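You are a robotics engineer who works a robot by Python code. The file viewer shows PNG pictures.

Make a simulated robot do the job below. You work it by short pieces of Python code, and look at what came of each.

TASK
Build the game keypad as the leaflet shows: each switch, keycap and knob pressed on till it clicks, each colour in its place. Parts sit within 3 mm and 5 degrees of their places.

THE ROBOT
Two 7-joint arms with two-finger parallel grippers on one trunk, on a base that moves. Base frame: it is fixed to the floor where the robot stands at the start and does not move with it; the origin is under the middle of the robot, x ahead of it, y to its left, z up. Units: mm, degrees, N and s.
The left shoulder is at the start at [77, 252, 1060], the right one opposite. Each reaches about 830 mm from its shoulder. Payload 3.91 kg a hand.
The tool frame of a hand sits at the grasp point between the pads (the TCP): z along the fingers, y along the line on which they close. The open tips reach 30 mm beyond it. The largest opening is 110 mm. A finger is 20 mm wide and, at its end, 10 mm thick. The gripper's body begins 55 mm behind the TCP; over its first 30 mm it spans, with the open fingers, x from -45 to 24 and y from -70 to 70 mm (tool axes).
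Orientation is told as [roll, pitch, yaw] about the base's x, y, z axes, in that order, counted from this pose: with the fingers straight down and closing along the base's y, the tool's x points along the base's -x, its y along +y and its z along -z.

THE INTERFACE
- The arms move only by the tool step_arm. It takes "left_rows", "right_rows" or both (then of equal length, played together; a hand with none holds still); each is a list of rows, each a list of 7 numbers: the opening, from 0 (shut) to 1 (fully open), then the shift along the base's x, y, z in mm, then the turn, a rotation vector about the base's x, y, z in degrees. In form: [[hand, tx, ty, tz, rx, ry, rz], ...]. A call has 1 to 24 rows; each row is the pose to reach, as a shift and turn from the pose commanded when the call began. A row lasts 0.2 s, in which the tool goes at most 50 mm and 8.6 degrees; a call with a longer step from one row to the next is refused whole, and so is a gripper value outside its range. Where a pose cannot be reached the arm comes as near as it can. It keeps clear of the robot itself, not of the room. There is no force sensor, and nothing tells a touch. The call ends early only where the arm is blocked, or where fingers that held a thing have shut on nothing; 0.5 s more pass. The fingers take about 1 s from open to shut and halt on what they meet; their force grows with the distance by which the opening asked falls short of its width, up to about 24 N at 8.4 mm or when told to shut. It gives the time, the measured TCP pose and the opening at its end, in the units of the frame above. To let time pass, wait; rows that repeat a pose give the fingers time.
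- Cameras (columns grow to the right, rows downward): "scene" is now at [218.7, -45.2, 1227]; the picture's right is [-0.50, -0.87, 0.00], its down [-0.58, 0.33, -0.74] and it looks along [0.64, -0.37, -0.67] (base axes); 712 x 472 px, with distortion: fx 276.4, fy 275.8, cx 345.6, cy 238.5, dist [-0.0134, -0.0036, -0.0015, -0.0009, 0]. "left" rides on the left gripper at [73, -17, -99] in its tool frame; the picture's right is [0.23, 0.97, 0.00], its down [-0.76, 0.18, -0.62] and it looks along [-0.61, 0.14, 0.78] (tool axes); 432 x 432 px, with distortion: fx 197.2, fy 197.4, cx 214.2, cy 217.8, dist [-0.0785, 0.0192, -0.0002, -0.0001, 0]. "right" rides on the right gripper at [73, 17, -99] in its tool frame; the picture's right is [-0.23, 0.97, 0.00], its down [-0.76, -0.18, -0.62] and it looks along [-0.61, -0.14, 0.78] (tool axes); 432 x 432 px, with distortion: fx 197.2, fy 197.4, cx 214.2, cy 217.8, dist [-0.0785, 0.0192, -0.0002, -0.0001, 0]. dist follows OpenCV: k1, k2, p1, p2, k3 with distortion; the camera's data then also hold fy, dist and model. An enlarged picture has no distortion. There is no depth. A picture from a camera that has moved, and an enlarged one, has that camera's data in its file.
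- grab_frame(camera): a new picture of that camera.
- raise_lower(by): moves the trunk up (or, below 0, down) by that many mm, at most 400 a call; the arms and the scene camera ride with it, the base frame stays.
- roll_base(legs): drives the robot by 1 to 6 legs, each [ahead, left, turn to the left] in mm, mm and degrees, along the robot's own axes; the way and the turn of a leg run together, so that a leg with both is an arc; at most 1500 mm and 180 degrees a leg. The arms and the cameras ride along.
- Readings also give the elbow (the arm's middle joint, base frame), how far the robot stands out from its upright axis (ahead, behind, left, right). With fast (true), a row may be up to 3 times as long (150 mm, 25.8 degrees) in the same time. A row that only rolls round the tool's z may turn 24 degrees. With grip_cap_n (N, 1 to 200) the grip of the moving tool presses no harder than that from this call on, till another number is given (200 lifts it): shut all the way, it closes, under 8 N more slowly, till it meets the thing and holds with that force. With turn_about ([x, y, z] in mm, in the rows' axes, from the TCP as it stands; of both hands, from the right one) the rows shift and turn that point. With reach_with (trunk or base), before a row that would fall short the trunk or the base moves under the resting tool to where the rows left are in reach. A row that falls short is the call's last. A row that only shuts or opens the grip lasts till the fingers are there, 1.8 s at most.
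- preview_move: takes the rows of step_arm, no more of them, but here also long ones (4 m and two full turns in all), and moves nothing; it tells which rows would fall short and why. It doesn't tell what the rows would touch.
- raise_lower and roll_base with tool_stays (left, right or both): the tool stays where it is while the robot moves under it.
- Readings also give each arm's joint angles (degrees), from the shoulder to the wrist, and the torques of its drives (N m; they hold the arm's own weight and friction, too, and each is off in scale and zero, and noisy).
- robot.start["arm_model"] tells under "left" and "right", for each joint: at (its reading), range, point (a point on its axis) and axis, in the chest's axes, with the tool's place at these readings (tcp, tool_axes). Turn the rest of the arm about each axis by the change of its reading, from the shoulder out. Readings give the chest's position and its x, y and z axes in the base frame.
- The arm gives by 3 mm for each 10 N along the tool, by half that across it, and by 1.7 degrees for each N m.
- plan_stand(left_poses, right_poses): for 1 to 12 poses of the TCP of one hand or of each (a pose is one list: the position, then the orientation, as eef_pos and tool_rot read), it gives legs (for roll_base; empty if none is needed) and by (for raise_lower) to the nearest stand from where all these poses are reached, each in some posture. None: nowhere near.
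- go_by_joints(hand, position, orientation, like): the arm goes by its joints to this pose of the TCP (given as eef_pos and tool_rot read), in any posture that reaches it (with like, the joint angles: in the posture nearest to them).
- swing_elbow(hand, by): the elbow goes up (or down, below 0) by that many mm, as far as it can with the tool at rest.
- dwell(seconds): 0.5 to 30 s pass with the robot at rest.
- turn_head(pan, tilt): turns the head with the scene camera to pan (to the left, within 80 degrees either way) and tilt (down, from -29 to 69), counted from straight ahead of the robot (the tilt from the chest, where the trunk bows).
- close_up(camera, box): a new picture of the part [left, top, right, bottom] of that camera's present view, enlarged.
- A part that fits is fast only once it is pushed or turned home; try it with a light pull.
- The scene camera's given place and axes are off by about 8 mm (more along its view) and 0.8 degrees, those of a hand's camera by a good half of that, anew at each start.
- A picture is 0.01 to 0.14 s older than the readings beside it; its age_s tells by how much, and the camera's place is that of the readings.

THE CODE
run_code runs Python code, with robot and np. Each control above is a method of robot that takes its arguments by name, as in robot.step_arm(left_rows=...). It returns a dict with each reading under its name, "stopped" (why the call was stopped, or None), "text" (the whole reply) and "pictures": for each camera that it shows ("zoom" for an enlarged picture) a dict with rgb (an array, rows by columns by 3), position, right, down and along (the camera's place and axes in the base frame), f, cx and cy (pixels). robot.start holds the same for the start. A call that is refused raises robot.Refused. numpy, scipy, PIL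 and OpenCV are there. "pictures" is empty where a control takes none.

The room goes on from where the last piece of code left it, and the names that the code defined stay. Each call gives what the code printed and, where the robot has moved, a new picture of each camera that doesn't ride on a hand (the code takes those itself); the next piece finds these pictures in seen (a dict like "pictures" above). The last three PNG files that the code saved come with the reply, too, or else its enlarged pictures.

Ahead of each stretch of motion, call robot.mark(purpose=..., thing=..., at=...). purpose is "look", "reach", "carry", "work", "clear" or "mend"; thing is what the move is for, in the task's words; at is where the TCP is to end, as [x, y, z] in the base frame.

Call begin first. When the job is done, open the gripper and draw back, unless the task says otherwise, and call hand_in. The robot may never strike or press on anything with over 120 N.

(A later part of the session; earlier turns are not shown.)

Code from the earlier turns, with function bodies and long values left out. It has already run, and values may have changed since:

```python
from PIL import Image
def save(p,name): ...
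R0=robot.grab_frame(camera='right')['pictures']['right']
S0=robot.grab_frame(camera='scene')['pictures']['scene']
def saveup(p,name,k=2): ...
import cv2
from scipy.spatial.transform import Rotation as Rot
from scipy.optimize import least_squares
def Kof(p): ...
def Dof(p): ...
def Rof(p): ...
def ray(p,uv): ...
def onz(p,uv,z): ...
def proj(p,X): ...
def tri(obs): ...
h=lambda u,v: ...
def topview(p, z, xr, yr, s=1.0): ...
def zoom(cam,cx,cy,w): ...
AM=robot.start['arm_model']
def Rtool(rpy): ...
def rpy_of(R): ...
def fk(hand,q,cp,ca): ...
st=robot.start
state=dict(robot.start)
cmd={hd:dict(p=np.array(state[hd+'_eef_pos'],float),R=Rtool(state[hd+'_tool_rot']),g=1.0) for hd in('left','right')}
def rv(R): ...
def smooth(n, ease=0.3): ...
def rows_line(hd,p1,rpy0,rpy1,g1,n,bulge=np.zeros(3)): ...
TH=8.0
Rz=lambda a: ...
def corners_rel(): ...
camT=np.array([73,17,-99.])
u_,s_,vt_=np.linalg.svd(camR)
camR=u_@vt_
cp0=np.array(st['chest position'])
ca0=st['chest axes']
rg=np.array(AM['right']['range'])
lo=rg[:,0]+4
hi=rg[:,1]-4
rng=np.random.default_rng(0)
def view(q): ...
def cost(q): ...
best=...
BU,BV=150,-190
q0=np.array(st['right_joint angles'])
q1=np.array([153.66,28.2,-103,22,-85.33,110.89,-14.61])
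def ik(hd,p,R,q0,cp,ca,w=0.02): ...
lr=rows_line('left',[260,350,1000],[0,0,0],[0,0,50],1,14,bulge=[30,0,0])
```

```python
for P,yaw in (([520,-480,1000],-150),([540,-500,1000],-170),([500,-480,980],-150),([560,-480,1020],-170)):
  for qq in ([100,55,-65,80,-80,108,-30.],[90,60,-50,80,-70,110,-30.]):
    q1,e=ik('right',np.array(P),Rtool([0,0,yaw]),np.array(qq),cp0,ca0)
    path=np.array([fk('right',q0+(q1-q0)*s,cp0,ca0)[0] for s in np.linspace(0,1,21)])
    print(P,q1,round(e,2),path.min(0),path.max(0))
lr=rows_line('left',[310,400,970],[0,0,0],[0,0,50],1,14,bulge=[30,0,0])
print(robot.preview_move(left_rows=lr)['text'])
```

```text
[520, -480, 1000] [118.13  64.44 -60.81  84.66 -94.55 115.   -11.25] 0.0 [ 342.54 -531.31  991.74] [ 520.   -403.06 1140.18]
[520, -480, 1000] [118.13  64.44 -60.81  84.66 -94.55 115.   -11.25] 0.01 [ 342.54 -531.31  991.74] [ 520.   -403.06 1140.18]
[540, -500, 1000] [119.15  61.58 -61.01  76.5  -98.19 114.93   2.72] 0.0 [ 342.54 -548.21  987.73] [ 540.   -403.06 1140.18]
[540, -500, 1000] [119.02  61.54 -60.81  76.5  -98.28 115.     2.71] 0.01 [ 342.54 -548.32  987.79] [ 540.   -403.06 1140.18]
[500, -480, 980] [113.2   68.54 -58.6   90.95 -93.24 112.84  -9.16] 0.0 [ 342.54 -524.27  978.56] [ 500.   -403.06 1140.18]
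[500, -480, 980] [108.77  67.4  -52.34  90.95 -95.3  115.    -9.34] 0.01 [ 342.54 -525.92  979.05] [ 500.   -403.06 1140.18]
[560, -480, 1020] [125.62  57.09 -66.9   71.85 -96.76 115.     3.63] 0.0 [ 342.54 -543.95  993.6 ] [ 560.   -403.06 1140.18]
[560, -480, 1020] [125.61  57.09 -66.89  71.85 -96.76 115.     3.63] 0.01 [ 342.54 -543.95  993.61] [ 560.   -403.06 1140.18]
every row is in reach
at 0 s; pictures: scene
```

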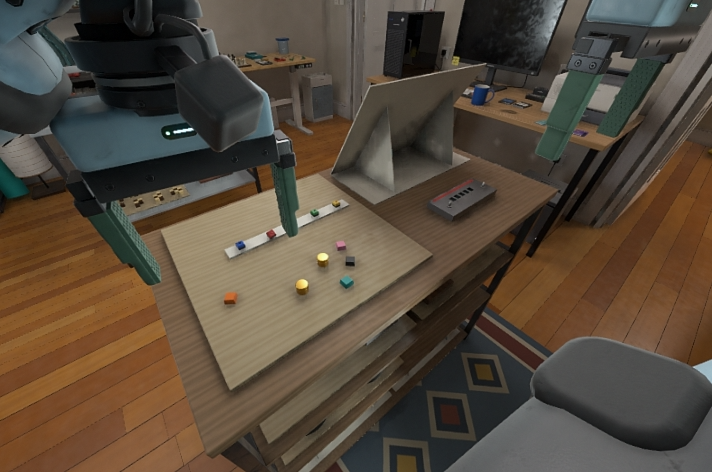

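```python
LOG=[]
def upd(r):
    state.update({k:v for k,v in r.items() if k!='pictures'})
def show(r=None,hd='right'):
    s=state
    print('t',s['t'],'stop',s.get('stopped'),'| pos',s[hd+'_eef_pos'],'rot',s[hd+'_tool_rot'],'w',s[hd+'_width'],'\n   q',s[hd+'_joint angles'],'tq',s[hd+'_joint torques'],'\n   cmd',cmd[hd]['p'],rpy_of(cmd[hd]['R']),'chest',s['chest position'],'base',s['robot x, y, heading'])
def play(hd,rows,**kw):
    r=robot.step_arm(**{hd+'_rows':rows},**kw);upd(r);c=cmd[hd];l=rows[-1]
    c['p']=c['p']+np.array(l[1:4]);c['R']=Rot.from_rotvec(l[4:7],degrees=True).as_matrix()@c['R'];c['g']=l[0]
    LOG.append((hd,dict(c),dict(state)))
    if r['stopped']: print('STOPPED',r['text'])
    return r
# keep enlarged head pictures from the first stand for triangulation
Z0={n:zoom('scene',*c,118) for n,c in dict(pad=(462,198),sw1=(262,236),sw2=(322,212),parts=(325,266),orange=(240,298)).items()}
robot.mark(purpose='clear',thing='left hand, out of the view of the parts',at=[310,400,970])
r=play('left',lr);print(r['text']);print(r['pictures'].keys())
for P,yaw in (([560,-470,1060],-170),([580,-470,1090],-170),([560,-470,1120],-170),([520,-470,1150],-170)):
  for qq in ([130,55,-85,70,-80,105,0.],[150,55,-110,70,-70,95,0.]):
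    q1,e=ik('right',np.array(P),Rtool([0,0,yaw]),np.array(qq),cp0,ca0)
    path=np.array([fk('right',q0+(q1-q0)*s,cp0,ca0)[0] for s in np.linspace(0,1,21)])
    print(P,q1,round(e,2),path.min(0),path.max(0))
```

```text
t: 3.3
left_eef_pos: [310.0, 399.3, 970.4]
left_tool_rot: [0.1, -0.2, 50.1]
left_width: 110.0
left_joint angles: [137.6, 94.0, -81.8, 136.7, -73.4, 106.6, -85.0]
left_joint torques: [7.52, -5.24, 5.99, -1.75, -0.12, 0.02, 0.11]
left_elbow: [81.9, 584.0, 1065.7]
right_eef_pos: [341.4, -403.1, 1139.6]
right_tool_rot: [0.1, 0.0, 0.0]
right_width: 109.9
right_joint angles: [38.3, 117.1, 26.7, 112.3, -50.9, 106.3, -146.8]
right_joint torques: [7.08, 11.5, 6.75, -4.75, -0.05, -0.03, 0.0]
right_elbow: [89.5, -542.7, 1225.3]
left joints allow a turn about the tool's z of: [80.0, -250.0]
trunk travel left (down, up): [-322.0, 192.0]
robot x, y, heading: [1.2, 1.4, 0.0]
stands out: [404.0, 312.0, 654.0, 622.0]
chest position: [61.3, -0.7, 1070.7]
chest axes: [[0.8439, 0.0, -0.5364], [0.0001, 1.0, 0.0001], [0.5364, -0.0001, 0.8439]]
head pan, tilt: [-29.7, 42.2]
dict_keys([])
[560, -470, 1060] [140.94  55.67 -84.96  68.91 -87.32 112.7    4.25] 0.0 [ 342.54 -531.79 1006.4 ] [ 560.   -403.06 1140.18]
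[560, -470, 1060] [ 156.51   54.36 -111.69   68.9   -74.36  103.11    2.63] 0.0 [ 342.54 -511.85  990.13] [ 560.   -403.06 1140.18]
[580, -470, 1090] [144.29  49.27 -86.46  57.72 -88.46 114.61  -0.75] 0.0 [ 342.54 -541.24 1007.99] [ 580.   -403.06 1140.18]
[580, -470, 1090] [ 156.66   47.96 -111.62   57.71  -73.47  105.79   -2.24] 0.0 [ 342.54 -519.12  989.16] [ 580.   -403.06 1140.18]
[560, -470, 1120] [152.73  50.39 -95.65  59.81 -81.99 115.     0.24] 0.01 [ 342.54 -531.42 1020.44] [ 560.   -403.06 1140.18]
[560, -470, 1120] [ 160.5    49.19 -111.05   59.8   -73.26  109.57   -1.05] 0.0 [ 342.54 -518.41 1009.26] [ 560.   -403.06 1140.18]
[520, -470, 1150] [ 165.13   53.75 -108.23   67.17  -73.51  115.      3.07] 0.01 [ 340.53 -515.85 1037.62] [ 520.   -403.06 1149.99]
[520, -470, 1150] [ 165.96   53.58 -109.71   67.16  -72.79  114.47    2.89] 0.0 [ 340.5  -514.66 1036.59] [ 520.1  -403.06 1150.  ]
at 3 s; pictures: scene, 029_zoom.png, 030_zoom.png, 031_zoom.png
```

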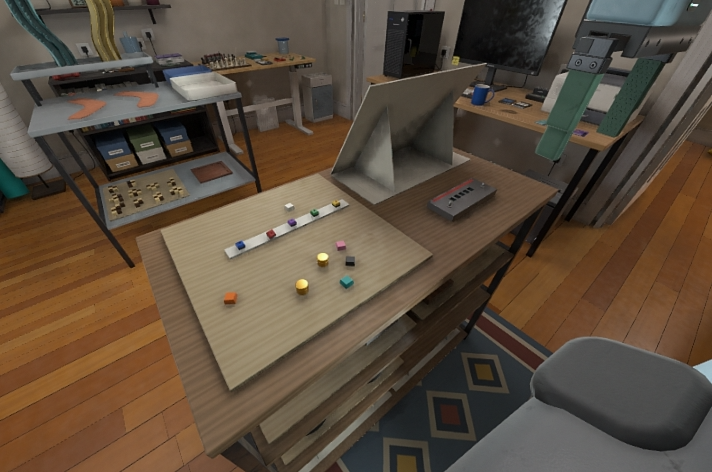

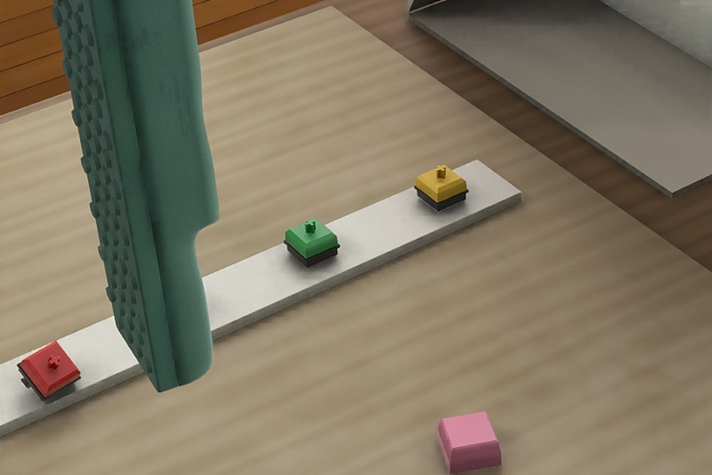

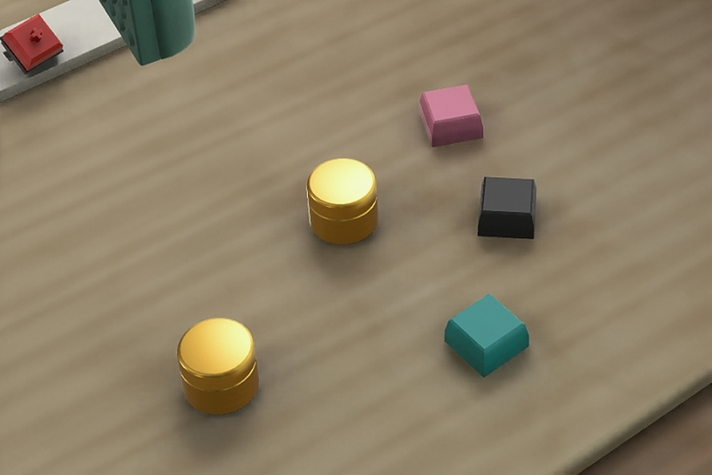

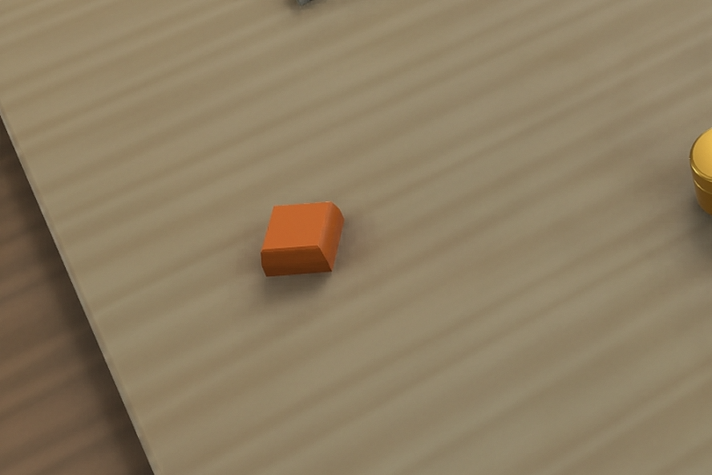

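```python
Z1={n:zoom('scene',*c,118) for n,c in dict(pad=(462,198),sw1=(262,230),sw2=(312,212),parts=(325,266),orange=(240,298)).items()}
S1=robot.grab_frame(camera='scene')['pictures']['scene']
q1,e=ik('right',np.array([560,-470,1040]),Rtool([0,0,-170]),np.array([130,55,-85,70,-80,105,0.]),cp0,ca0);print(q1,e)
robot.mark(purpose='look',thing='leaflet',at=[560,-470,1040])
r=robot.go_by_joints(hand='right',position=[560,-470,1040],orientation=[0,0,-170],like=[float(x) for x in q1]);upd(r)
cmd['right']['p']=np.array([560,-470,1040.]);cmd['right']['R']=Rtool([0,0,-170])
print(r['text'])
R1=robot.grab_frame(camera='right')['pictures']['right'];saveup(R1,'a.png')
```

```text
[138.83  57.06 -85.08  71.23 -87.37 110.54   5.05] 0.0011760240546128753
t: 7.7
left_eef_pos: [309.6, 399.2, 970.7]
left_tool_rot: [0.1, -0.2, 50.1]
left_width: 110.0
left_joint angles: [143.8, 93.9, -87.6, 136.7, -73.4, 107.2, -84.7]
left_joint torques: [7.95, -5.59, 6.88, -2.17, -0.04, -0.1, 0.05]
left_elbow: [84.1, 584.8, 1061.5]
right_eef_pos: [560.0, -470.6, 1040.3]
right_tool_rot: [-0.1, 0.0, -169.8]
right_width: 109.9
right_joint angles: [137.1, 56.9, -81.8, 70.9, -88.9, 111.8, 4.7]
right_joint torques: [18.82, -2.81, 7.87, 0.68, -0.2, 0.05, -0.03]
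right_elbow: [275.4, -513.9, 1116.7]
trunk travel left (down, up): [-322.0, 192.0]
robot x, y, heading: [1.2, 1.4, 0.0]
stands out: [661.0, 312.0, 654.0, 581.0]
chest position: [60.0, 1.1, 1069.2]
chest axes: [[0.8438, 0.0, -0.5367], [0.0, 1.0, 0.0], [0.5367, 0.0, 0.8438]]
head pan, tilt: [-29.7, 42.1]
at 8 s; pictures: scene, a.png
```

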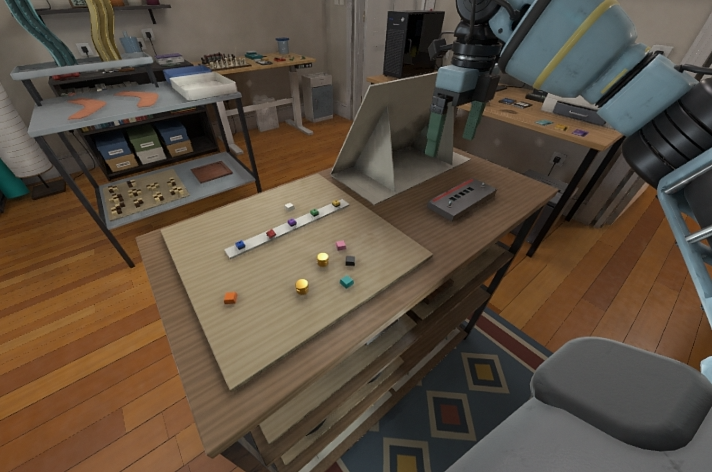

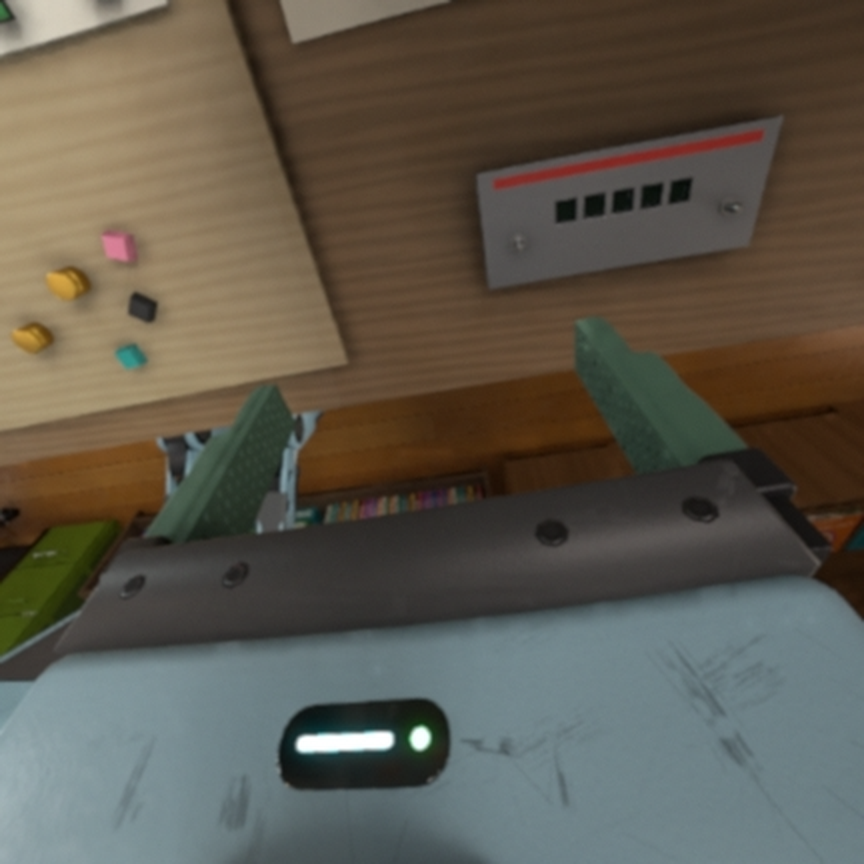

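```python
_zoom=zoom
def zoom(cam,cx,cy,w):
    p=dict(_zoom(cam,cx,cy,w));p['cam']=cam;p['state']=dict(state);p['cmd']={k:np.copy(v) for k,v in cmd['right'].items()};return p
def frame(cam):
    r=robot.grab_frame(camera=cam);p=dict(r['pictures'][cam]);p['cam']=cam;p['state']=dict(state);return p
def zoomat(cam,X,w=None,fr=None):
    fr=fr or frame(cam);u,v=proj(fr,X)[0];return zoom(cam,u,v,w or (118 if cam=='scene' else 72))
Z2=dict(pad=zoom('right',315,100,170),sock=zoom('right',312,100,80),parts=zoom('right',45,150,90),legs=zoom('right',115,235,100),sf=zoom('scene',455,135,118),spad=zoom('scene',462,198,118))
saveup(Z2['pad'],'a.png',2);saveup(Z2['legs'],'b.png',2);saveup(Z2['sock'],'c.png',2)
print(robot.grab_frame(camera='right')['text'])
```

```text
taken
at 8 s; pictures: a.png, b.png, c.png
```

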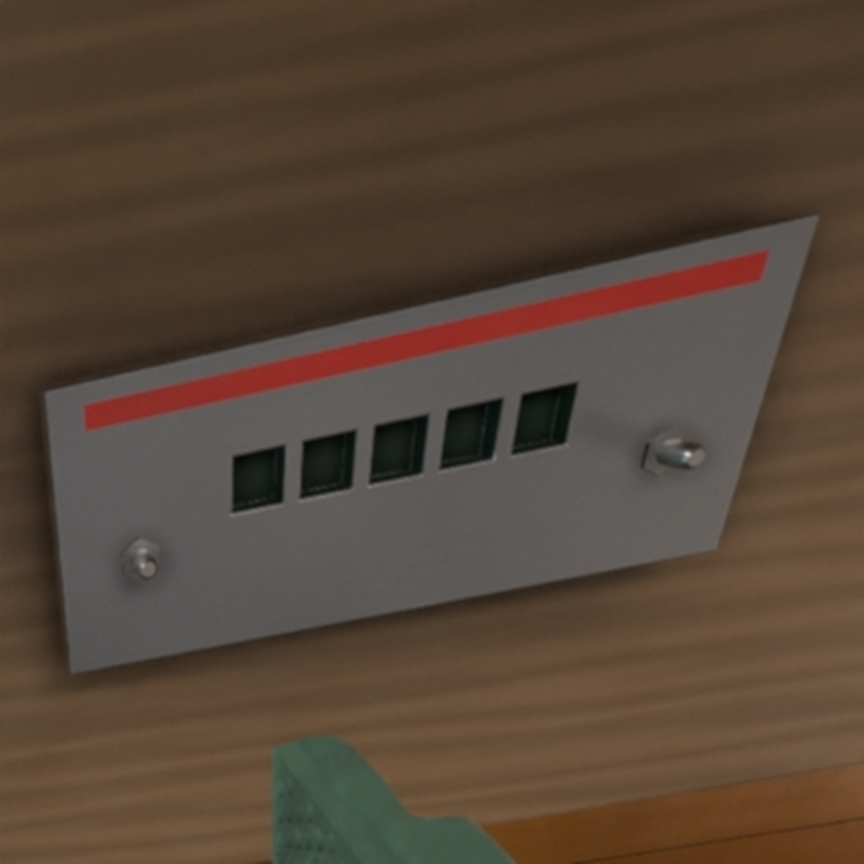

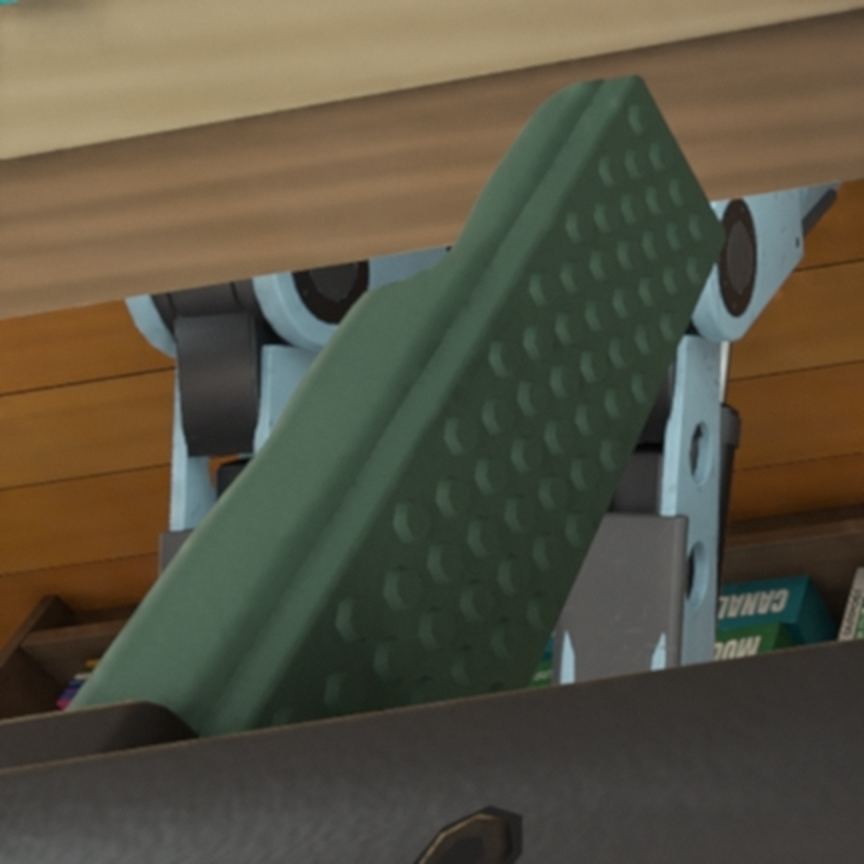

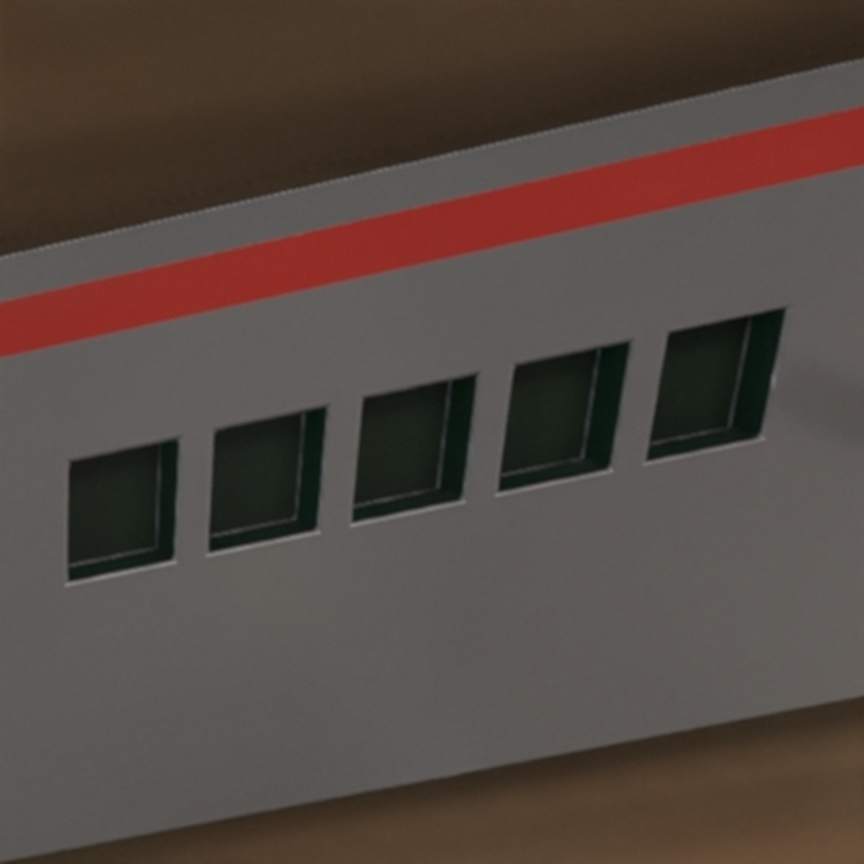

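```python
for P,rp in (([627,-462,1164],[4.4,4.4,-174]),([630,-455,1170],[3,2,-174]),([635,-455,1175],[2,0,-174])):
    rr=rows_line('right',P,[0,0,-170],rp,1,7)
    print(P,robot.preview_move(right_rows=rr)['text'])
```

```text
[627, -462, 1164] every row is in reach
[630, -455, 1170] right hand would fall short: row 7 (row 7: joint 6 at its end (1 is at the shoulder); short by 10.0 mm and 0.0 degrees; the last pose is in reach with the trunk moved by 50.0 mm; with reach_with the robot looks for a place from which the rows are in reach)
[635, -455, 1175] right hand would fall short: row 6, 7 (row 6: joint 6 at its end (1 is at the shoulder); short by 9.0 mm and 0.0 degrees; the last pose is in reach with the trunk moved by 100.0 mm; with reach_with the robot looks for a place from which the rows are in reach)
at 8 s; pictures: scene
```

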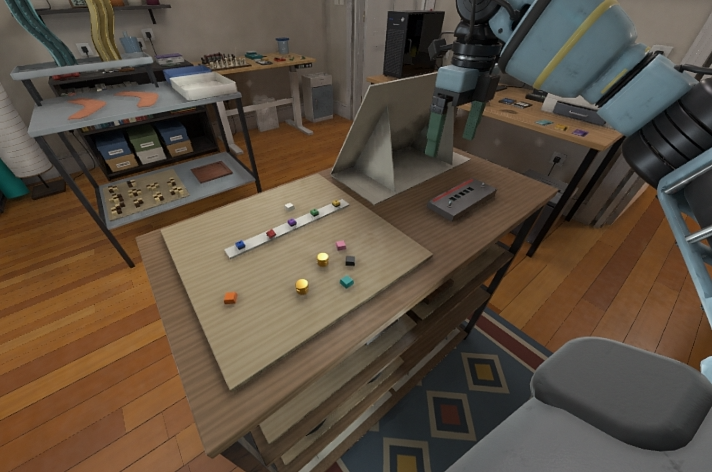

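```python
rr=rows_line('right',[627,-462,1164],[0,0,-170],[4.4,4.4,-174],0.33,7)
robot.mark(purpose='look',thing='leaflet',at=[627,-462,1164])
r=play('right',rr);show()
R2=frame('right');S2=frame('scene');saveup(R2,'a.png');saveup(S2,'b.png')
Z3=dict(pad=zoomat('right',[600,-600,830],130,R2),parts=zoomat('right',[560,-200,830],100,R2),sw=zoomat('right',[720,-250,830],100,R2))
```

```text
t 9.6 stop None | pos [627.2, -459.5, 1162.3] rot [4.1, 4.2, -173.8] w 36.6 
   q [151.8, 28.2, -93.4, 21.7, -93.8, 112.8, -15.0] tq [22.14, -3.42, 2.98, 1.11, -0.23, -0.27, 0.04] 
   cmd [ 627. -462. 1164.] [   4.4    4.4 -174. ] chest [60.1, 1.4, 1069.6] base [1.2, 1.4, 0.0]
at 10 s; pictures: scene, a.png, b.png
```

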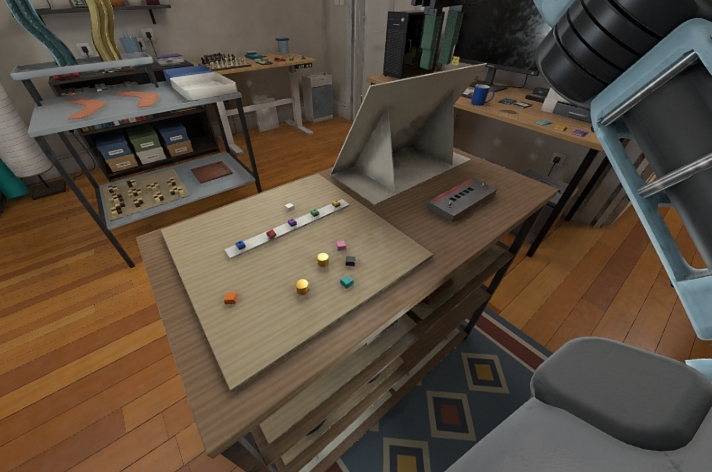

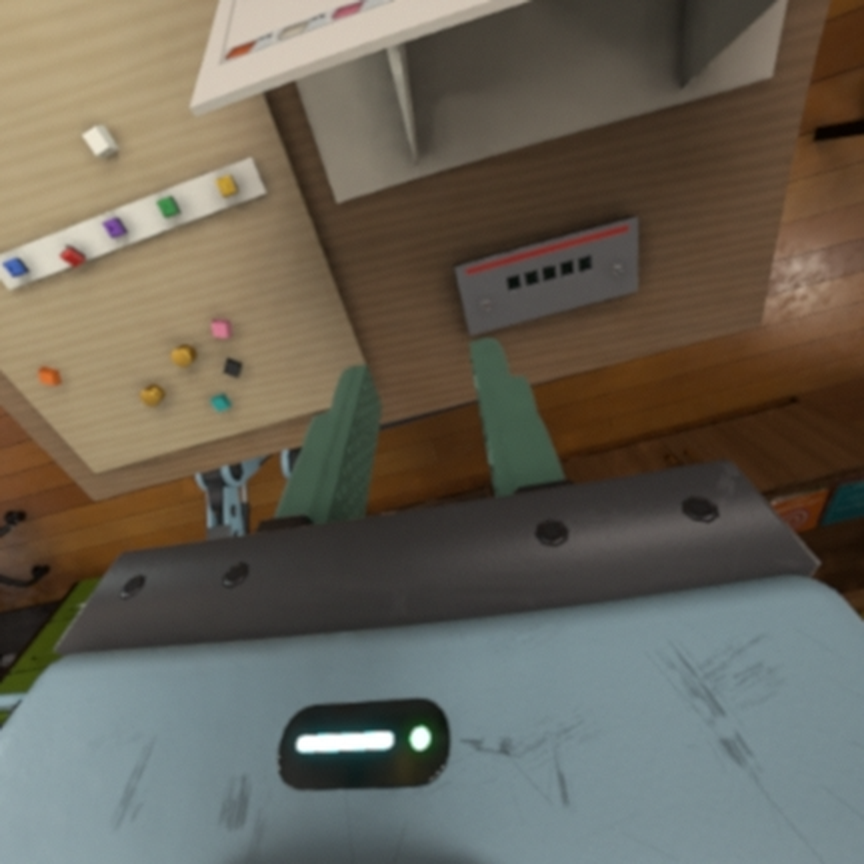

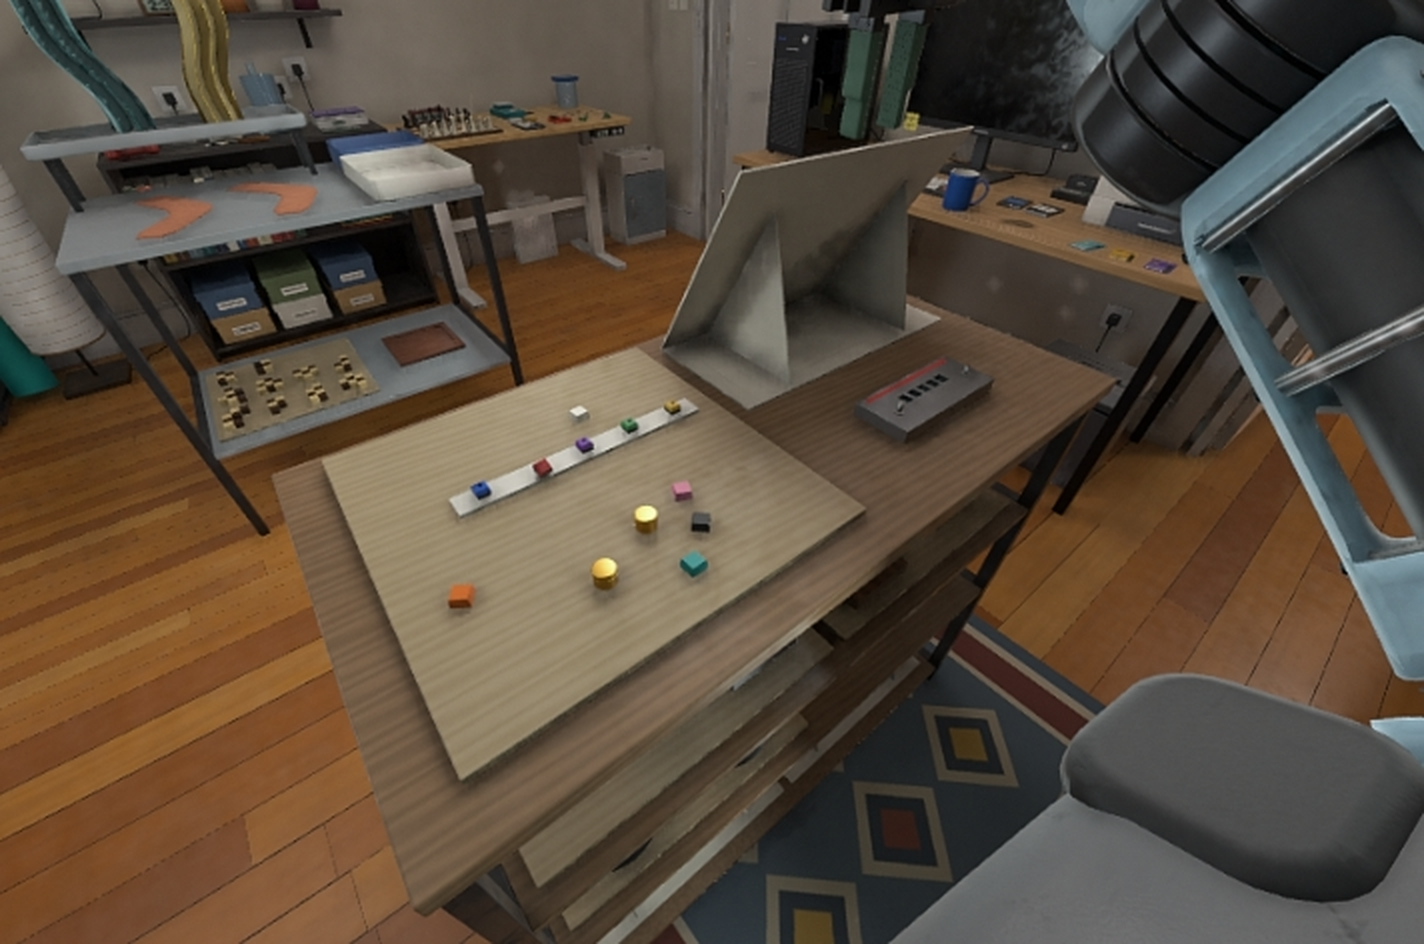

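```python
X,e=tri([(R2,h(193,106)),(S2,h(739,170))]);print(X,e)
if X[2]<1092:
    robot.mark(purpose='look',thing='leaflet',at=[860,-535,1162])
    r=robot.roll_base(legs=[[163,-179,8]]);upd(r);print(r['text'])
    R3=frame('right');saveup(R3,'a.png')
```

```text
[ 728.97 -390.93 1085.08] [0.43 0.43]
t: 15.6
left_eef_pos: [378.9, 312.2, 970.9]
left_tool_rot: [-0.1, -0.1, 54.9]
left_width: 110.0
left_joint angles: [143.8, 94.1, -87.6, 136.8, -73.4, 106.9, -84.8]
left_joint torques: [7.41, -5.82, 6.18, -2.62, -0.13, -0.01, 0.08]
left_elbow: [139.1, 480.2, 1065.0]
right_eef_pos: [770.1, -518.6, 1161.5]
right_tool_rot: [4.4, 4.5, -168.9]
right_width: 36.6
right_joint angles: [151.8, 29.5, -93.3, 24.2, -93.7, 112.6, -13.6]
right_joint torques: [21.9, -3.94, 3.76, 1.09, -0.12, -0.15, 0.08]
right_elbow: [483.4, -470.2, 1208.7]
trunk travel left (down, up): [-322.0, 193.0]
robot x, y, heading: [107.0, -114.2, 5.0]
stands out: [718.0, 312.0, 654.0, 515.0]
chest position: [165.7, -108.4, 1069.6]
chest axes: [[0.8409, 0.0724, -0.5363], [-0.0858, 0.9963, 0.0], [0.5344, 0.046, 0.844]]
head pan, tilt: [-29.7, 42.1]
stopped in leg 1: the robot was blocked (the scanner: something stands in the base's way); the commanded pose is now the measured one
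at 16 s; pictures: scene, a.png
```

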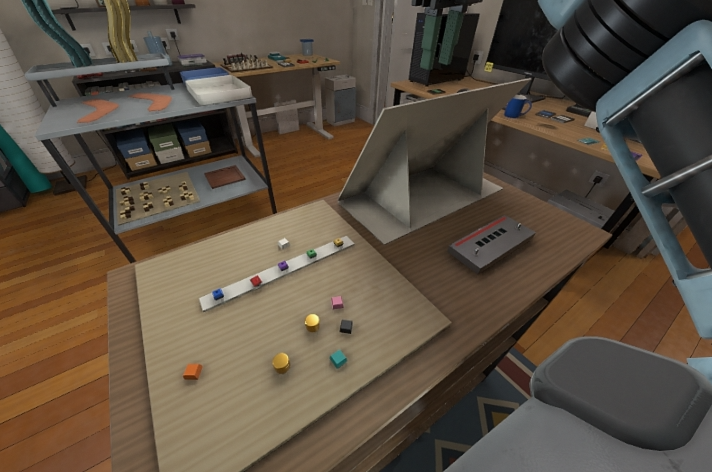

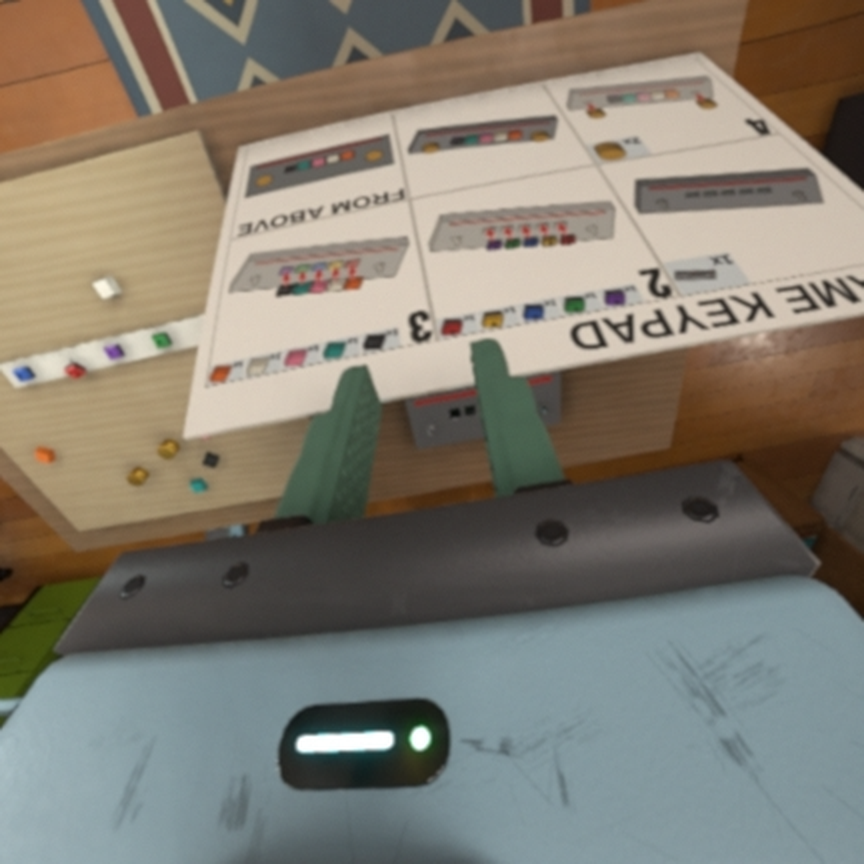

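```python
def resync():
    for hd in('left','right'):
        cmd[hd]['p']=np.array(state[hd+'_eef_pos'],float);cmd[hd]['R']=Rtool(state[hd+'_tool_rot'])
resync()
tiles=[zoom('right',cx,cy,72) for cy in (55,115,175) for cx in range(126,400,54)]
# homography from the sheet's corners (undistorted rays)
def nrm(p,uv):
    o,d=ray(p,uv);c=Rof(R3).T@d;return c[:2]/c[2]
TR=tri([(R2,h(193,106)),(R3,h(185,436))]);print(TR)
B1=onz(R3,h(238,147),815);B0=onz(R3,h(700,53),815);print(B0,B1,np.linalg.norm(B1-B0),np.linalg.norm(TR[0]-B1))
def sample(p,P):
    sh=P.shape[:-1];c=(P.reshape(-1,3)-p['position'])@Rof(p);K=Kof(p)
    u=(K[0,0]*c[:,0]/c[:,2]+K[0,2]).reshape(sh).astype('f4');v=(K[1,1]*c[:,1]/c[:,2]+K[1,2]).reshape(sh).astype('f4')
    H,W=p['rgb'].shape[:2]
    w=np.clip(np.minimum(np.minimum(u,W-1-u),np.minimum(v,H-1-v)),0,40)
    return cv2.remap(np.asarray(p['rgb']).astype('uint8'),u,v,cv2.INTER_CUBIC),w
a_,b_=np.meshgrid(np.linspace(0,1,1680),np.linspace(1,0,1240))
P=B0+a_[...,None]*(B1-B0)+b_[...,None]*(TR[0]-B1)
acc=np.zeros(P.shape);ws=np.zeros(P.shape[:2])
for t in tiles:
    im,w=sample(t,P);acc+=im*w[...,None];ws+=w
leaf=(acc/np.maximum(ws,1e-6)[...,None]).astype('uint8');Image.fromarray(leaf).save('a.png')
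```

```text
(array([ 728.31, -391.97, 1088.09]), array([0.51, 0.51]))
[ 933.85 -792.65  815.  ] [ 876.71 -363.9   815.  ] 432.541418316823 312.0748081585029
at 16 s; pictures: a.png
```

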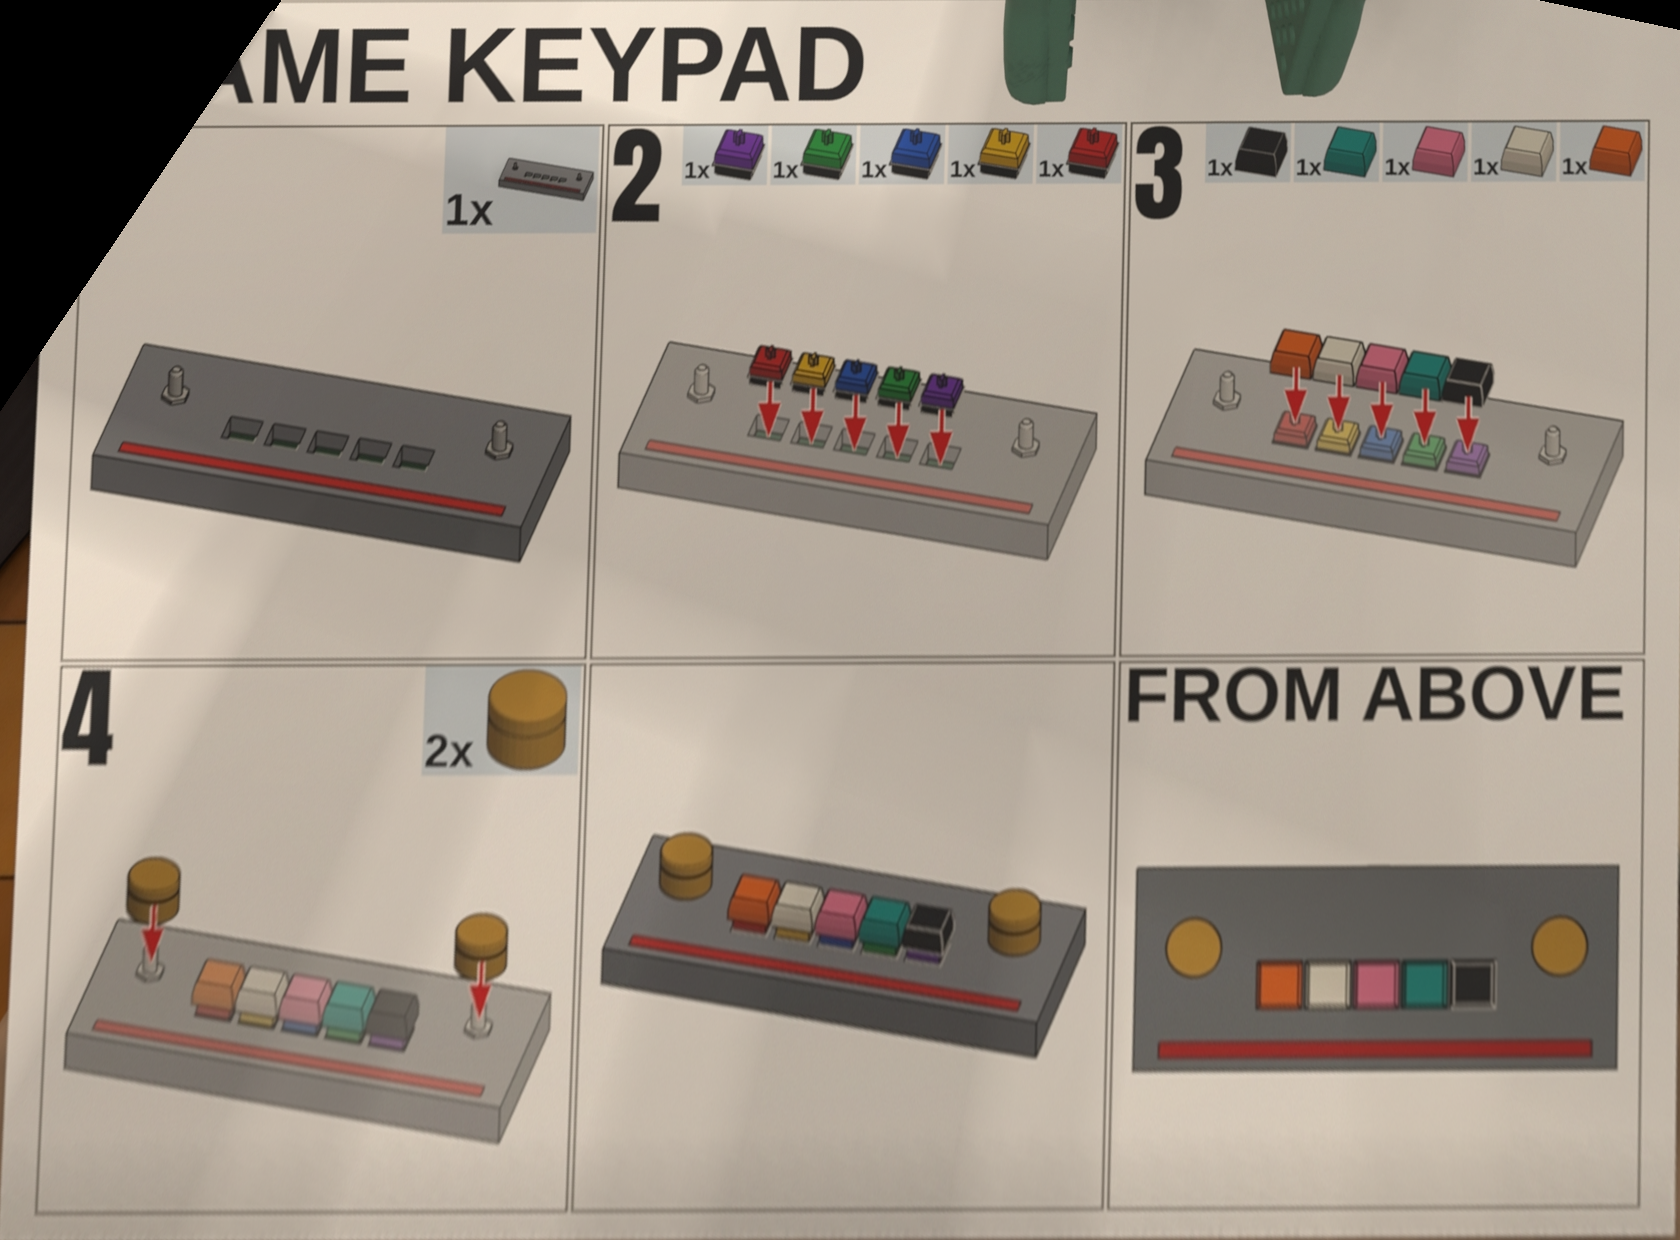

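```python
S3=frame('scene')
Z4=dict(f1=zoom('right',168,215,90),f2=zoom('right',255,205,90),sw=zoom('right',45,170,90),parts=zoom('right',65,230,100),pad=zoom('right',243,205,90),
 spad=zoom('scene',492,243,118),ssw1=zoom('scene',245,280,118),ssw2=zoom('scene',310,255,118),sparts=zoom('scene',315,335,130),sor=zoom('scene',200,365,118),sf=zoom('scene',440,45,118))
saveup(Z4['f1'],'a.png',2);saveup(Z4['f2'],'b.png',2);saveup(Z4['spad'],'c.png',2)
```

```text
at 16 s; pictures: a.png, b.png, c.png
```

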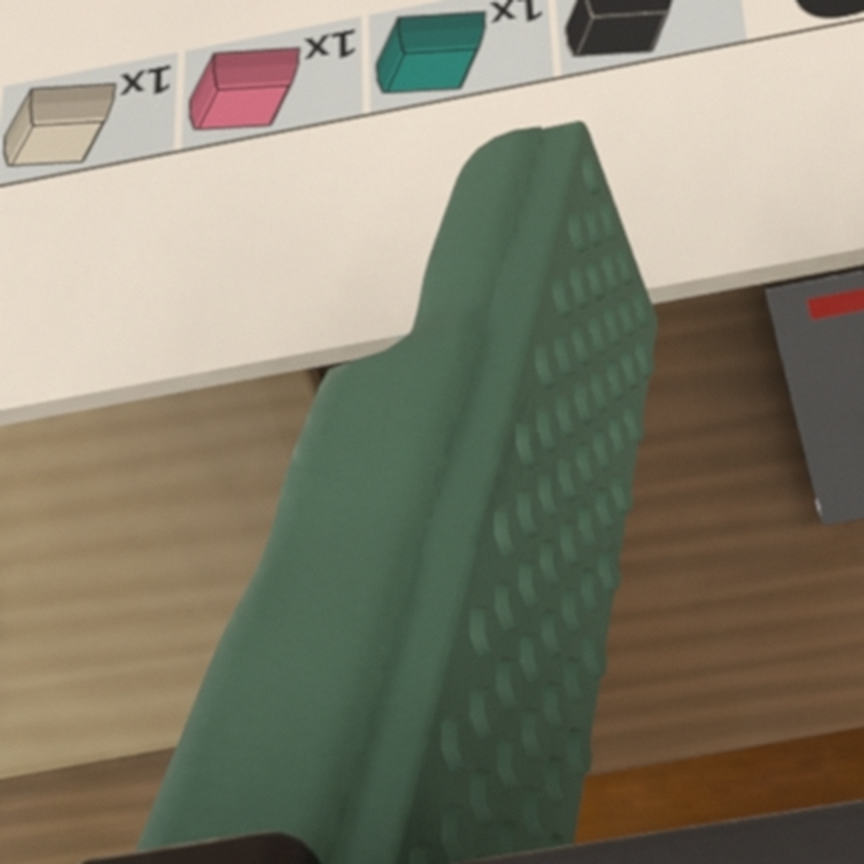

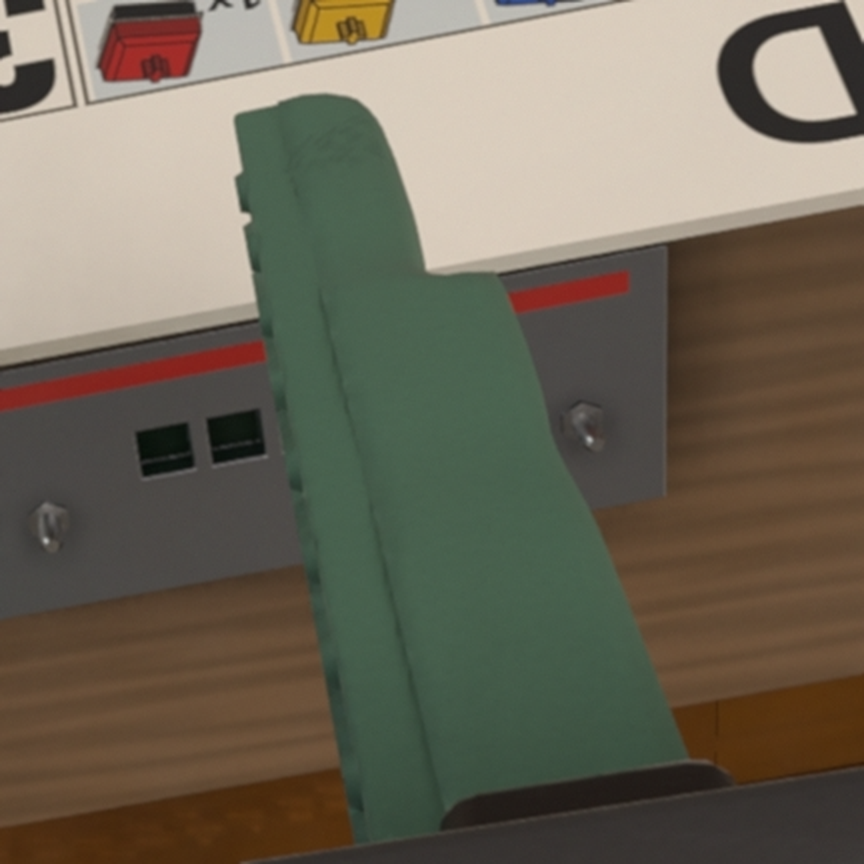

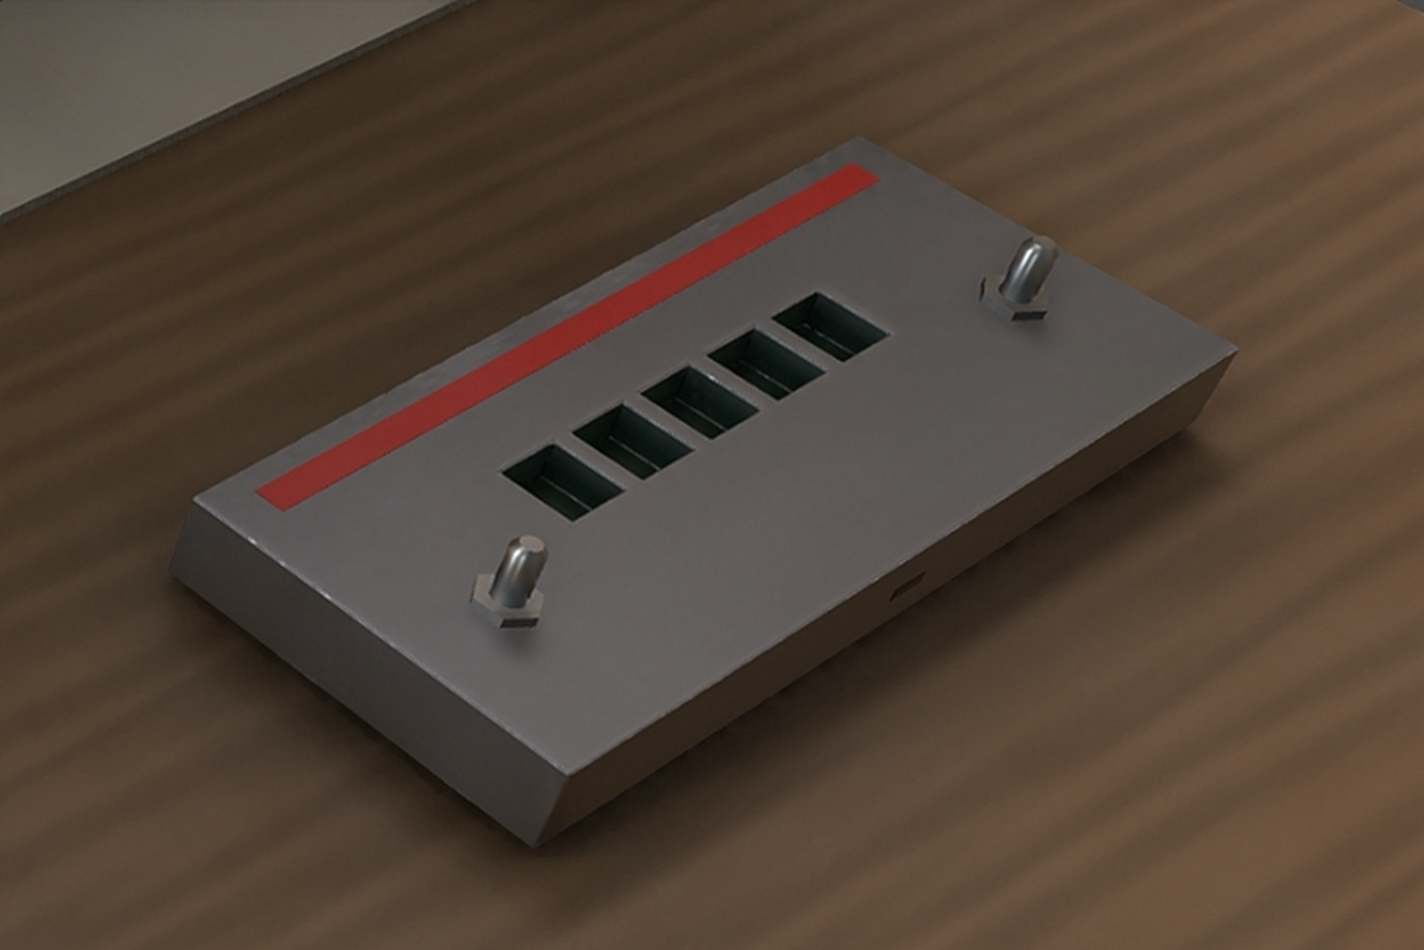

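```python
from scipy.ndimage import map_coordinates, gaussian_filter
def RV(v): return Rot.from_rotvec(np.asarray(v,float),degrees=True).as_matrix()
CAL={'right':np.zeros(6),'scene':np.zeros(6)}
def pose(p,cal=None,ex=None):
    if '_R' not in p: p['_R']=Rof(p)
    c=(CAL if cal is None else cal)[p['cam']]
    if ex is not None: c=c+ex
    return np.asarray(p['position'],float)+p['_R']@c[:3], p['_R']@RV(c[3:])
def pj(p,X,ps=None):
    o,R=ps if ps is not None else pose(p)
    c=(np.asarray(X,float)-o)@R
    x=c[...,0]/c[...,2];y=c[...,1]/c[...,2]
    if 'dist' in p:
        k1,k2,p1,p2,k3=p['dist'];r2=x*x+y*y;g=1+k1*r2+k2*r2*r2
        x,y=x*g+2*p1*x*y+p2*(r2+2*x*x),y*g+p1*(r2+2*y*y)+2*p2*x*y
    return np.stack([p['f']*x+p['cx'],p.get('fy',p['f'])*y+p['cy']],-1)
def fixed(p,ps=None):
    o,R=ps if ps is not None else pose(p);q={k:v for k,v in p.items() if k!='_R'};q.update(position=o,right=R[:,0],down=R[:,1],along=R[:,2]);return q
for D in (Z0,Z1):
    for p in D.values(): p['cam']='scene'
for p in (R0,R1): p['cam']='right'
for p in (S0,S1): p['cam']='scene'
def toolpose(p): s=p['state'];return np.array(s['right_eef_pos'],float),Rtool(s['right_tool_rot'])
for p in (Z2['pad'],Z3['pad'],Z4['pad']):
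    t,R=toolpose(p);print(R.T@(p['position']-t),(R.T@Rof(p)).T.ravel().round(4).tolist())
R0['state']=dict(robot.start);R1['state']=Z2['pad']['state']
obs=[(Z4['spad'],[(193,499),(861,137),(1239,350),(568,775)]),(Z2['pad'],[(45,392),(818,215),(717,548),(71,673)]),(R2,[(457,267),(638,217),(638,291),(472,334)]),(Z4['pad'],[None,(667,245),(666,495),None])]
for i in range(4): print(tri([(p,h(*u[i])) for p,u in obs if u[i]]))
for p,uv in ((Z4['f1'],(585,121)),(Z4['f1'],(657,325)),(Z4['f2'],(233,116)),(Z2['legs'],(641,75)),(Z2['legs'],(724,240)),(R1,(575,323)),(R1,(575,366))):
    t,R=toolpose(p);o,d=ray(p,h(*uv));o=R.T@(o-t);d=R.T@d;print(o+d*(30-o[2])/d[2],p['state']['right_width'])
```

```text
[ 72.69  17.68 -97.63] [-0.2277, 0.9737, -0.0019, -0.7621, -0.1794, -0.6221, -0.6061, -0.1402, 0.7829]
[ 72.9   18.25 -98.98] [-0.2267, 0.974, -0.0013, -0.7613, -0.1781, -0.6234, -0.6074, -0.1403, 0.7819]
[ 72.54  18.14 -98.72] [-0.2274, 0.9738, 0.0003, -0.7614, -0.1776, -0.6235, -0.6071, -0.142, 0.7818]
(array([ 611.28, -505.7 ,  835.77]), array([0.75, 0.31, 0.88]))
(array([ 636.7 , -678.05,  847.78]), array([ 6.81,  8.58,  9.66, 18.34]))
(array([ 563.57, -687.31,  848.54]), array([ 7.5 ,  9.7 , 10.47, 19.76]))
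(array([ 535.95, -516.29,  836.22]), array([0.43, 0.64, 0.45]))
[ 10.36 -19.58  30.  ] 36.6
[ -9.21 -19.87  30.  ] 36.6
[10.18 18.32 30.  ] 36.6
[ 11.41 -55.64  30.  ] 109.9
[ -8.06 -56.43  30.  ] 109.9
[10.43 54.64 30.  ] 109.9
[-6.47 54.45 30.  ] 109.9
at 16 s; pictures: none, as the robot has not moved
```

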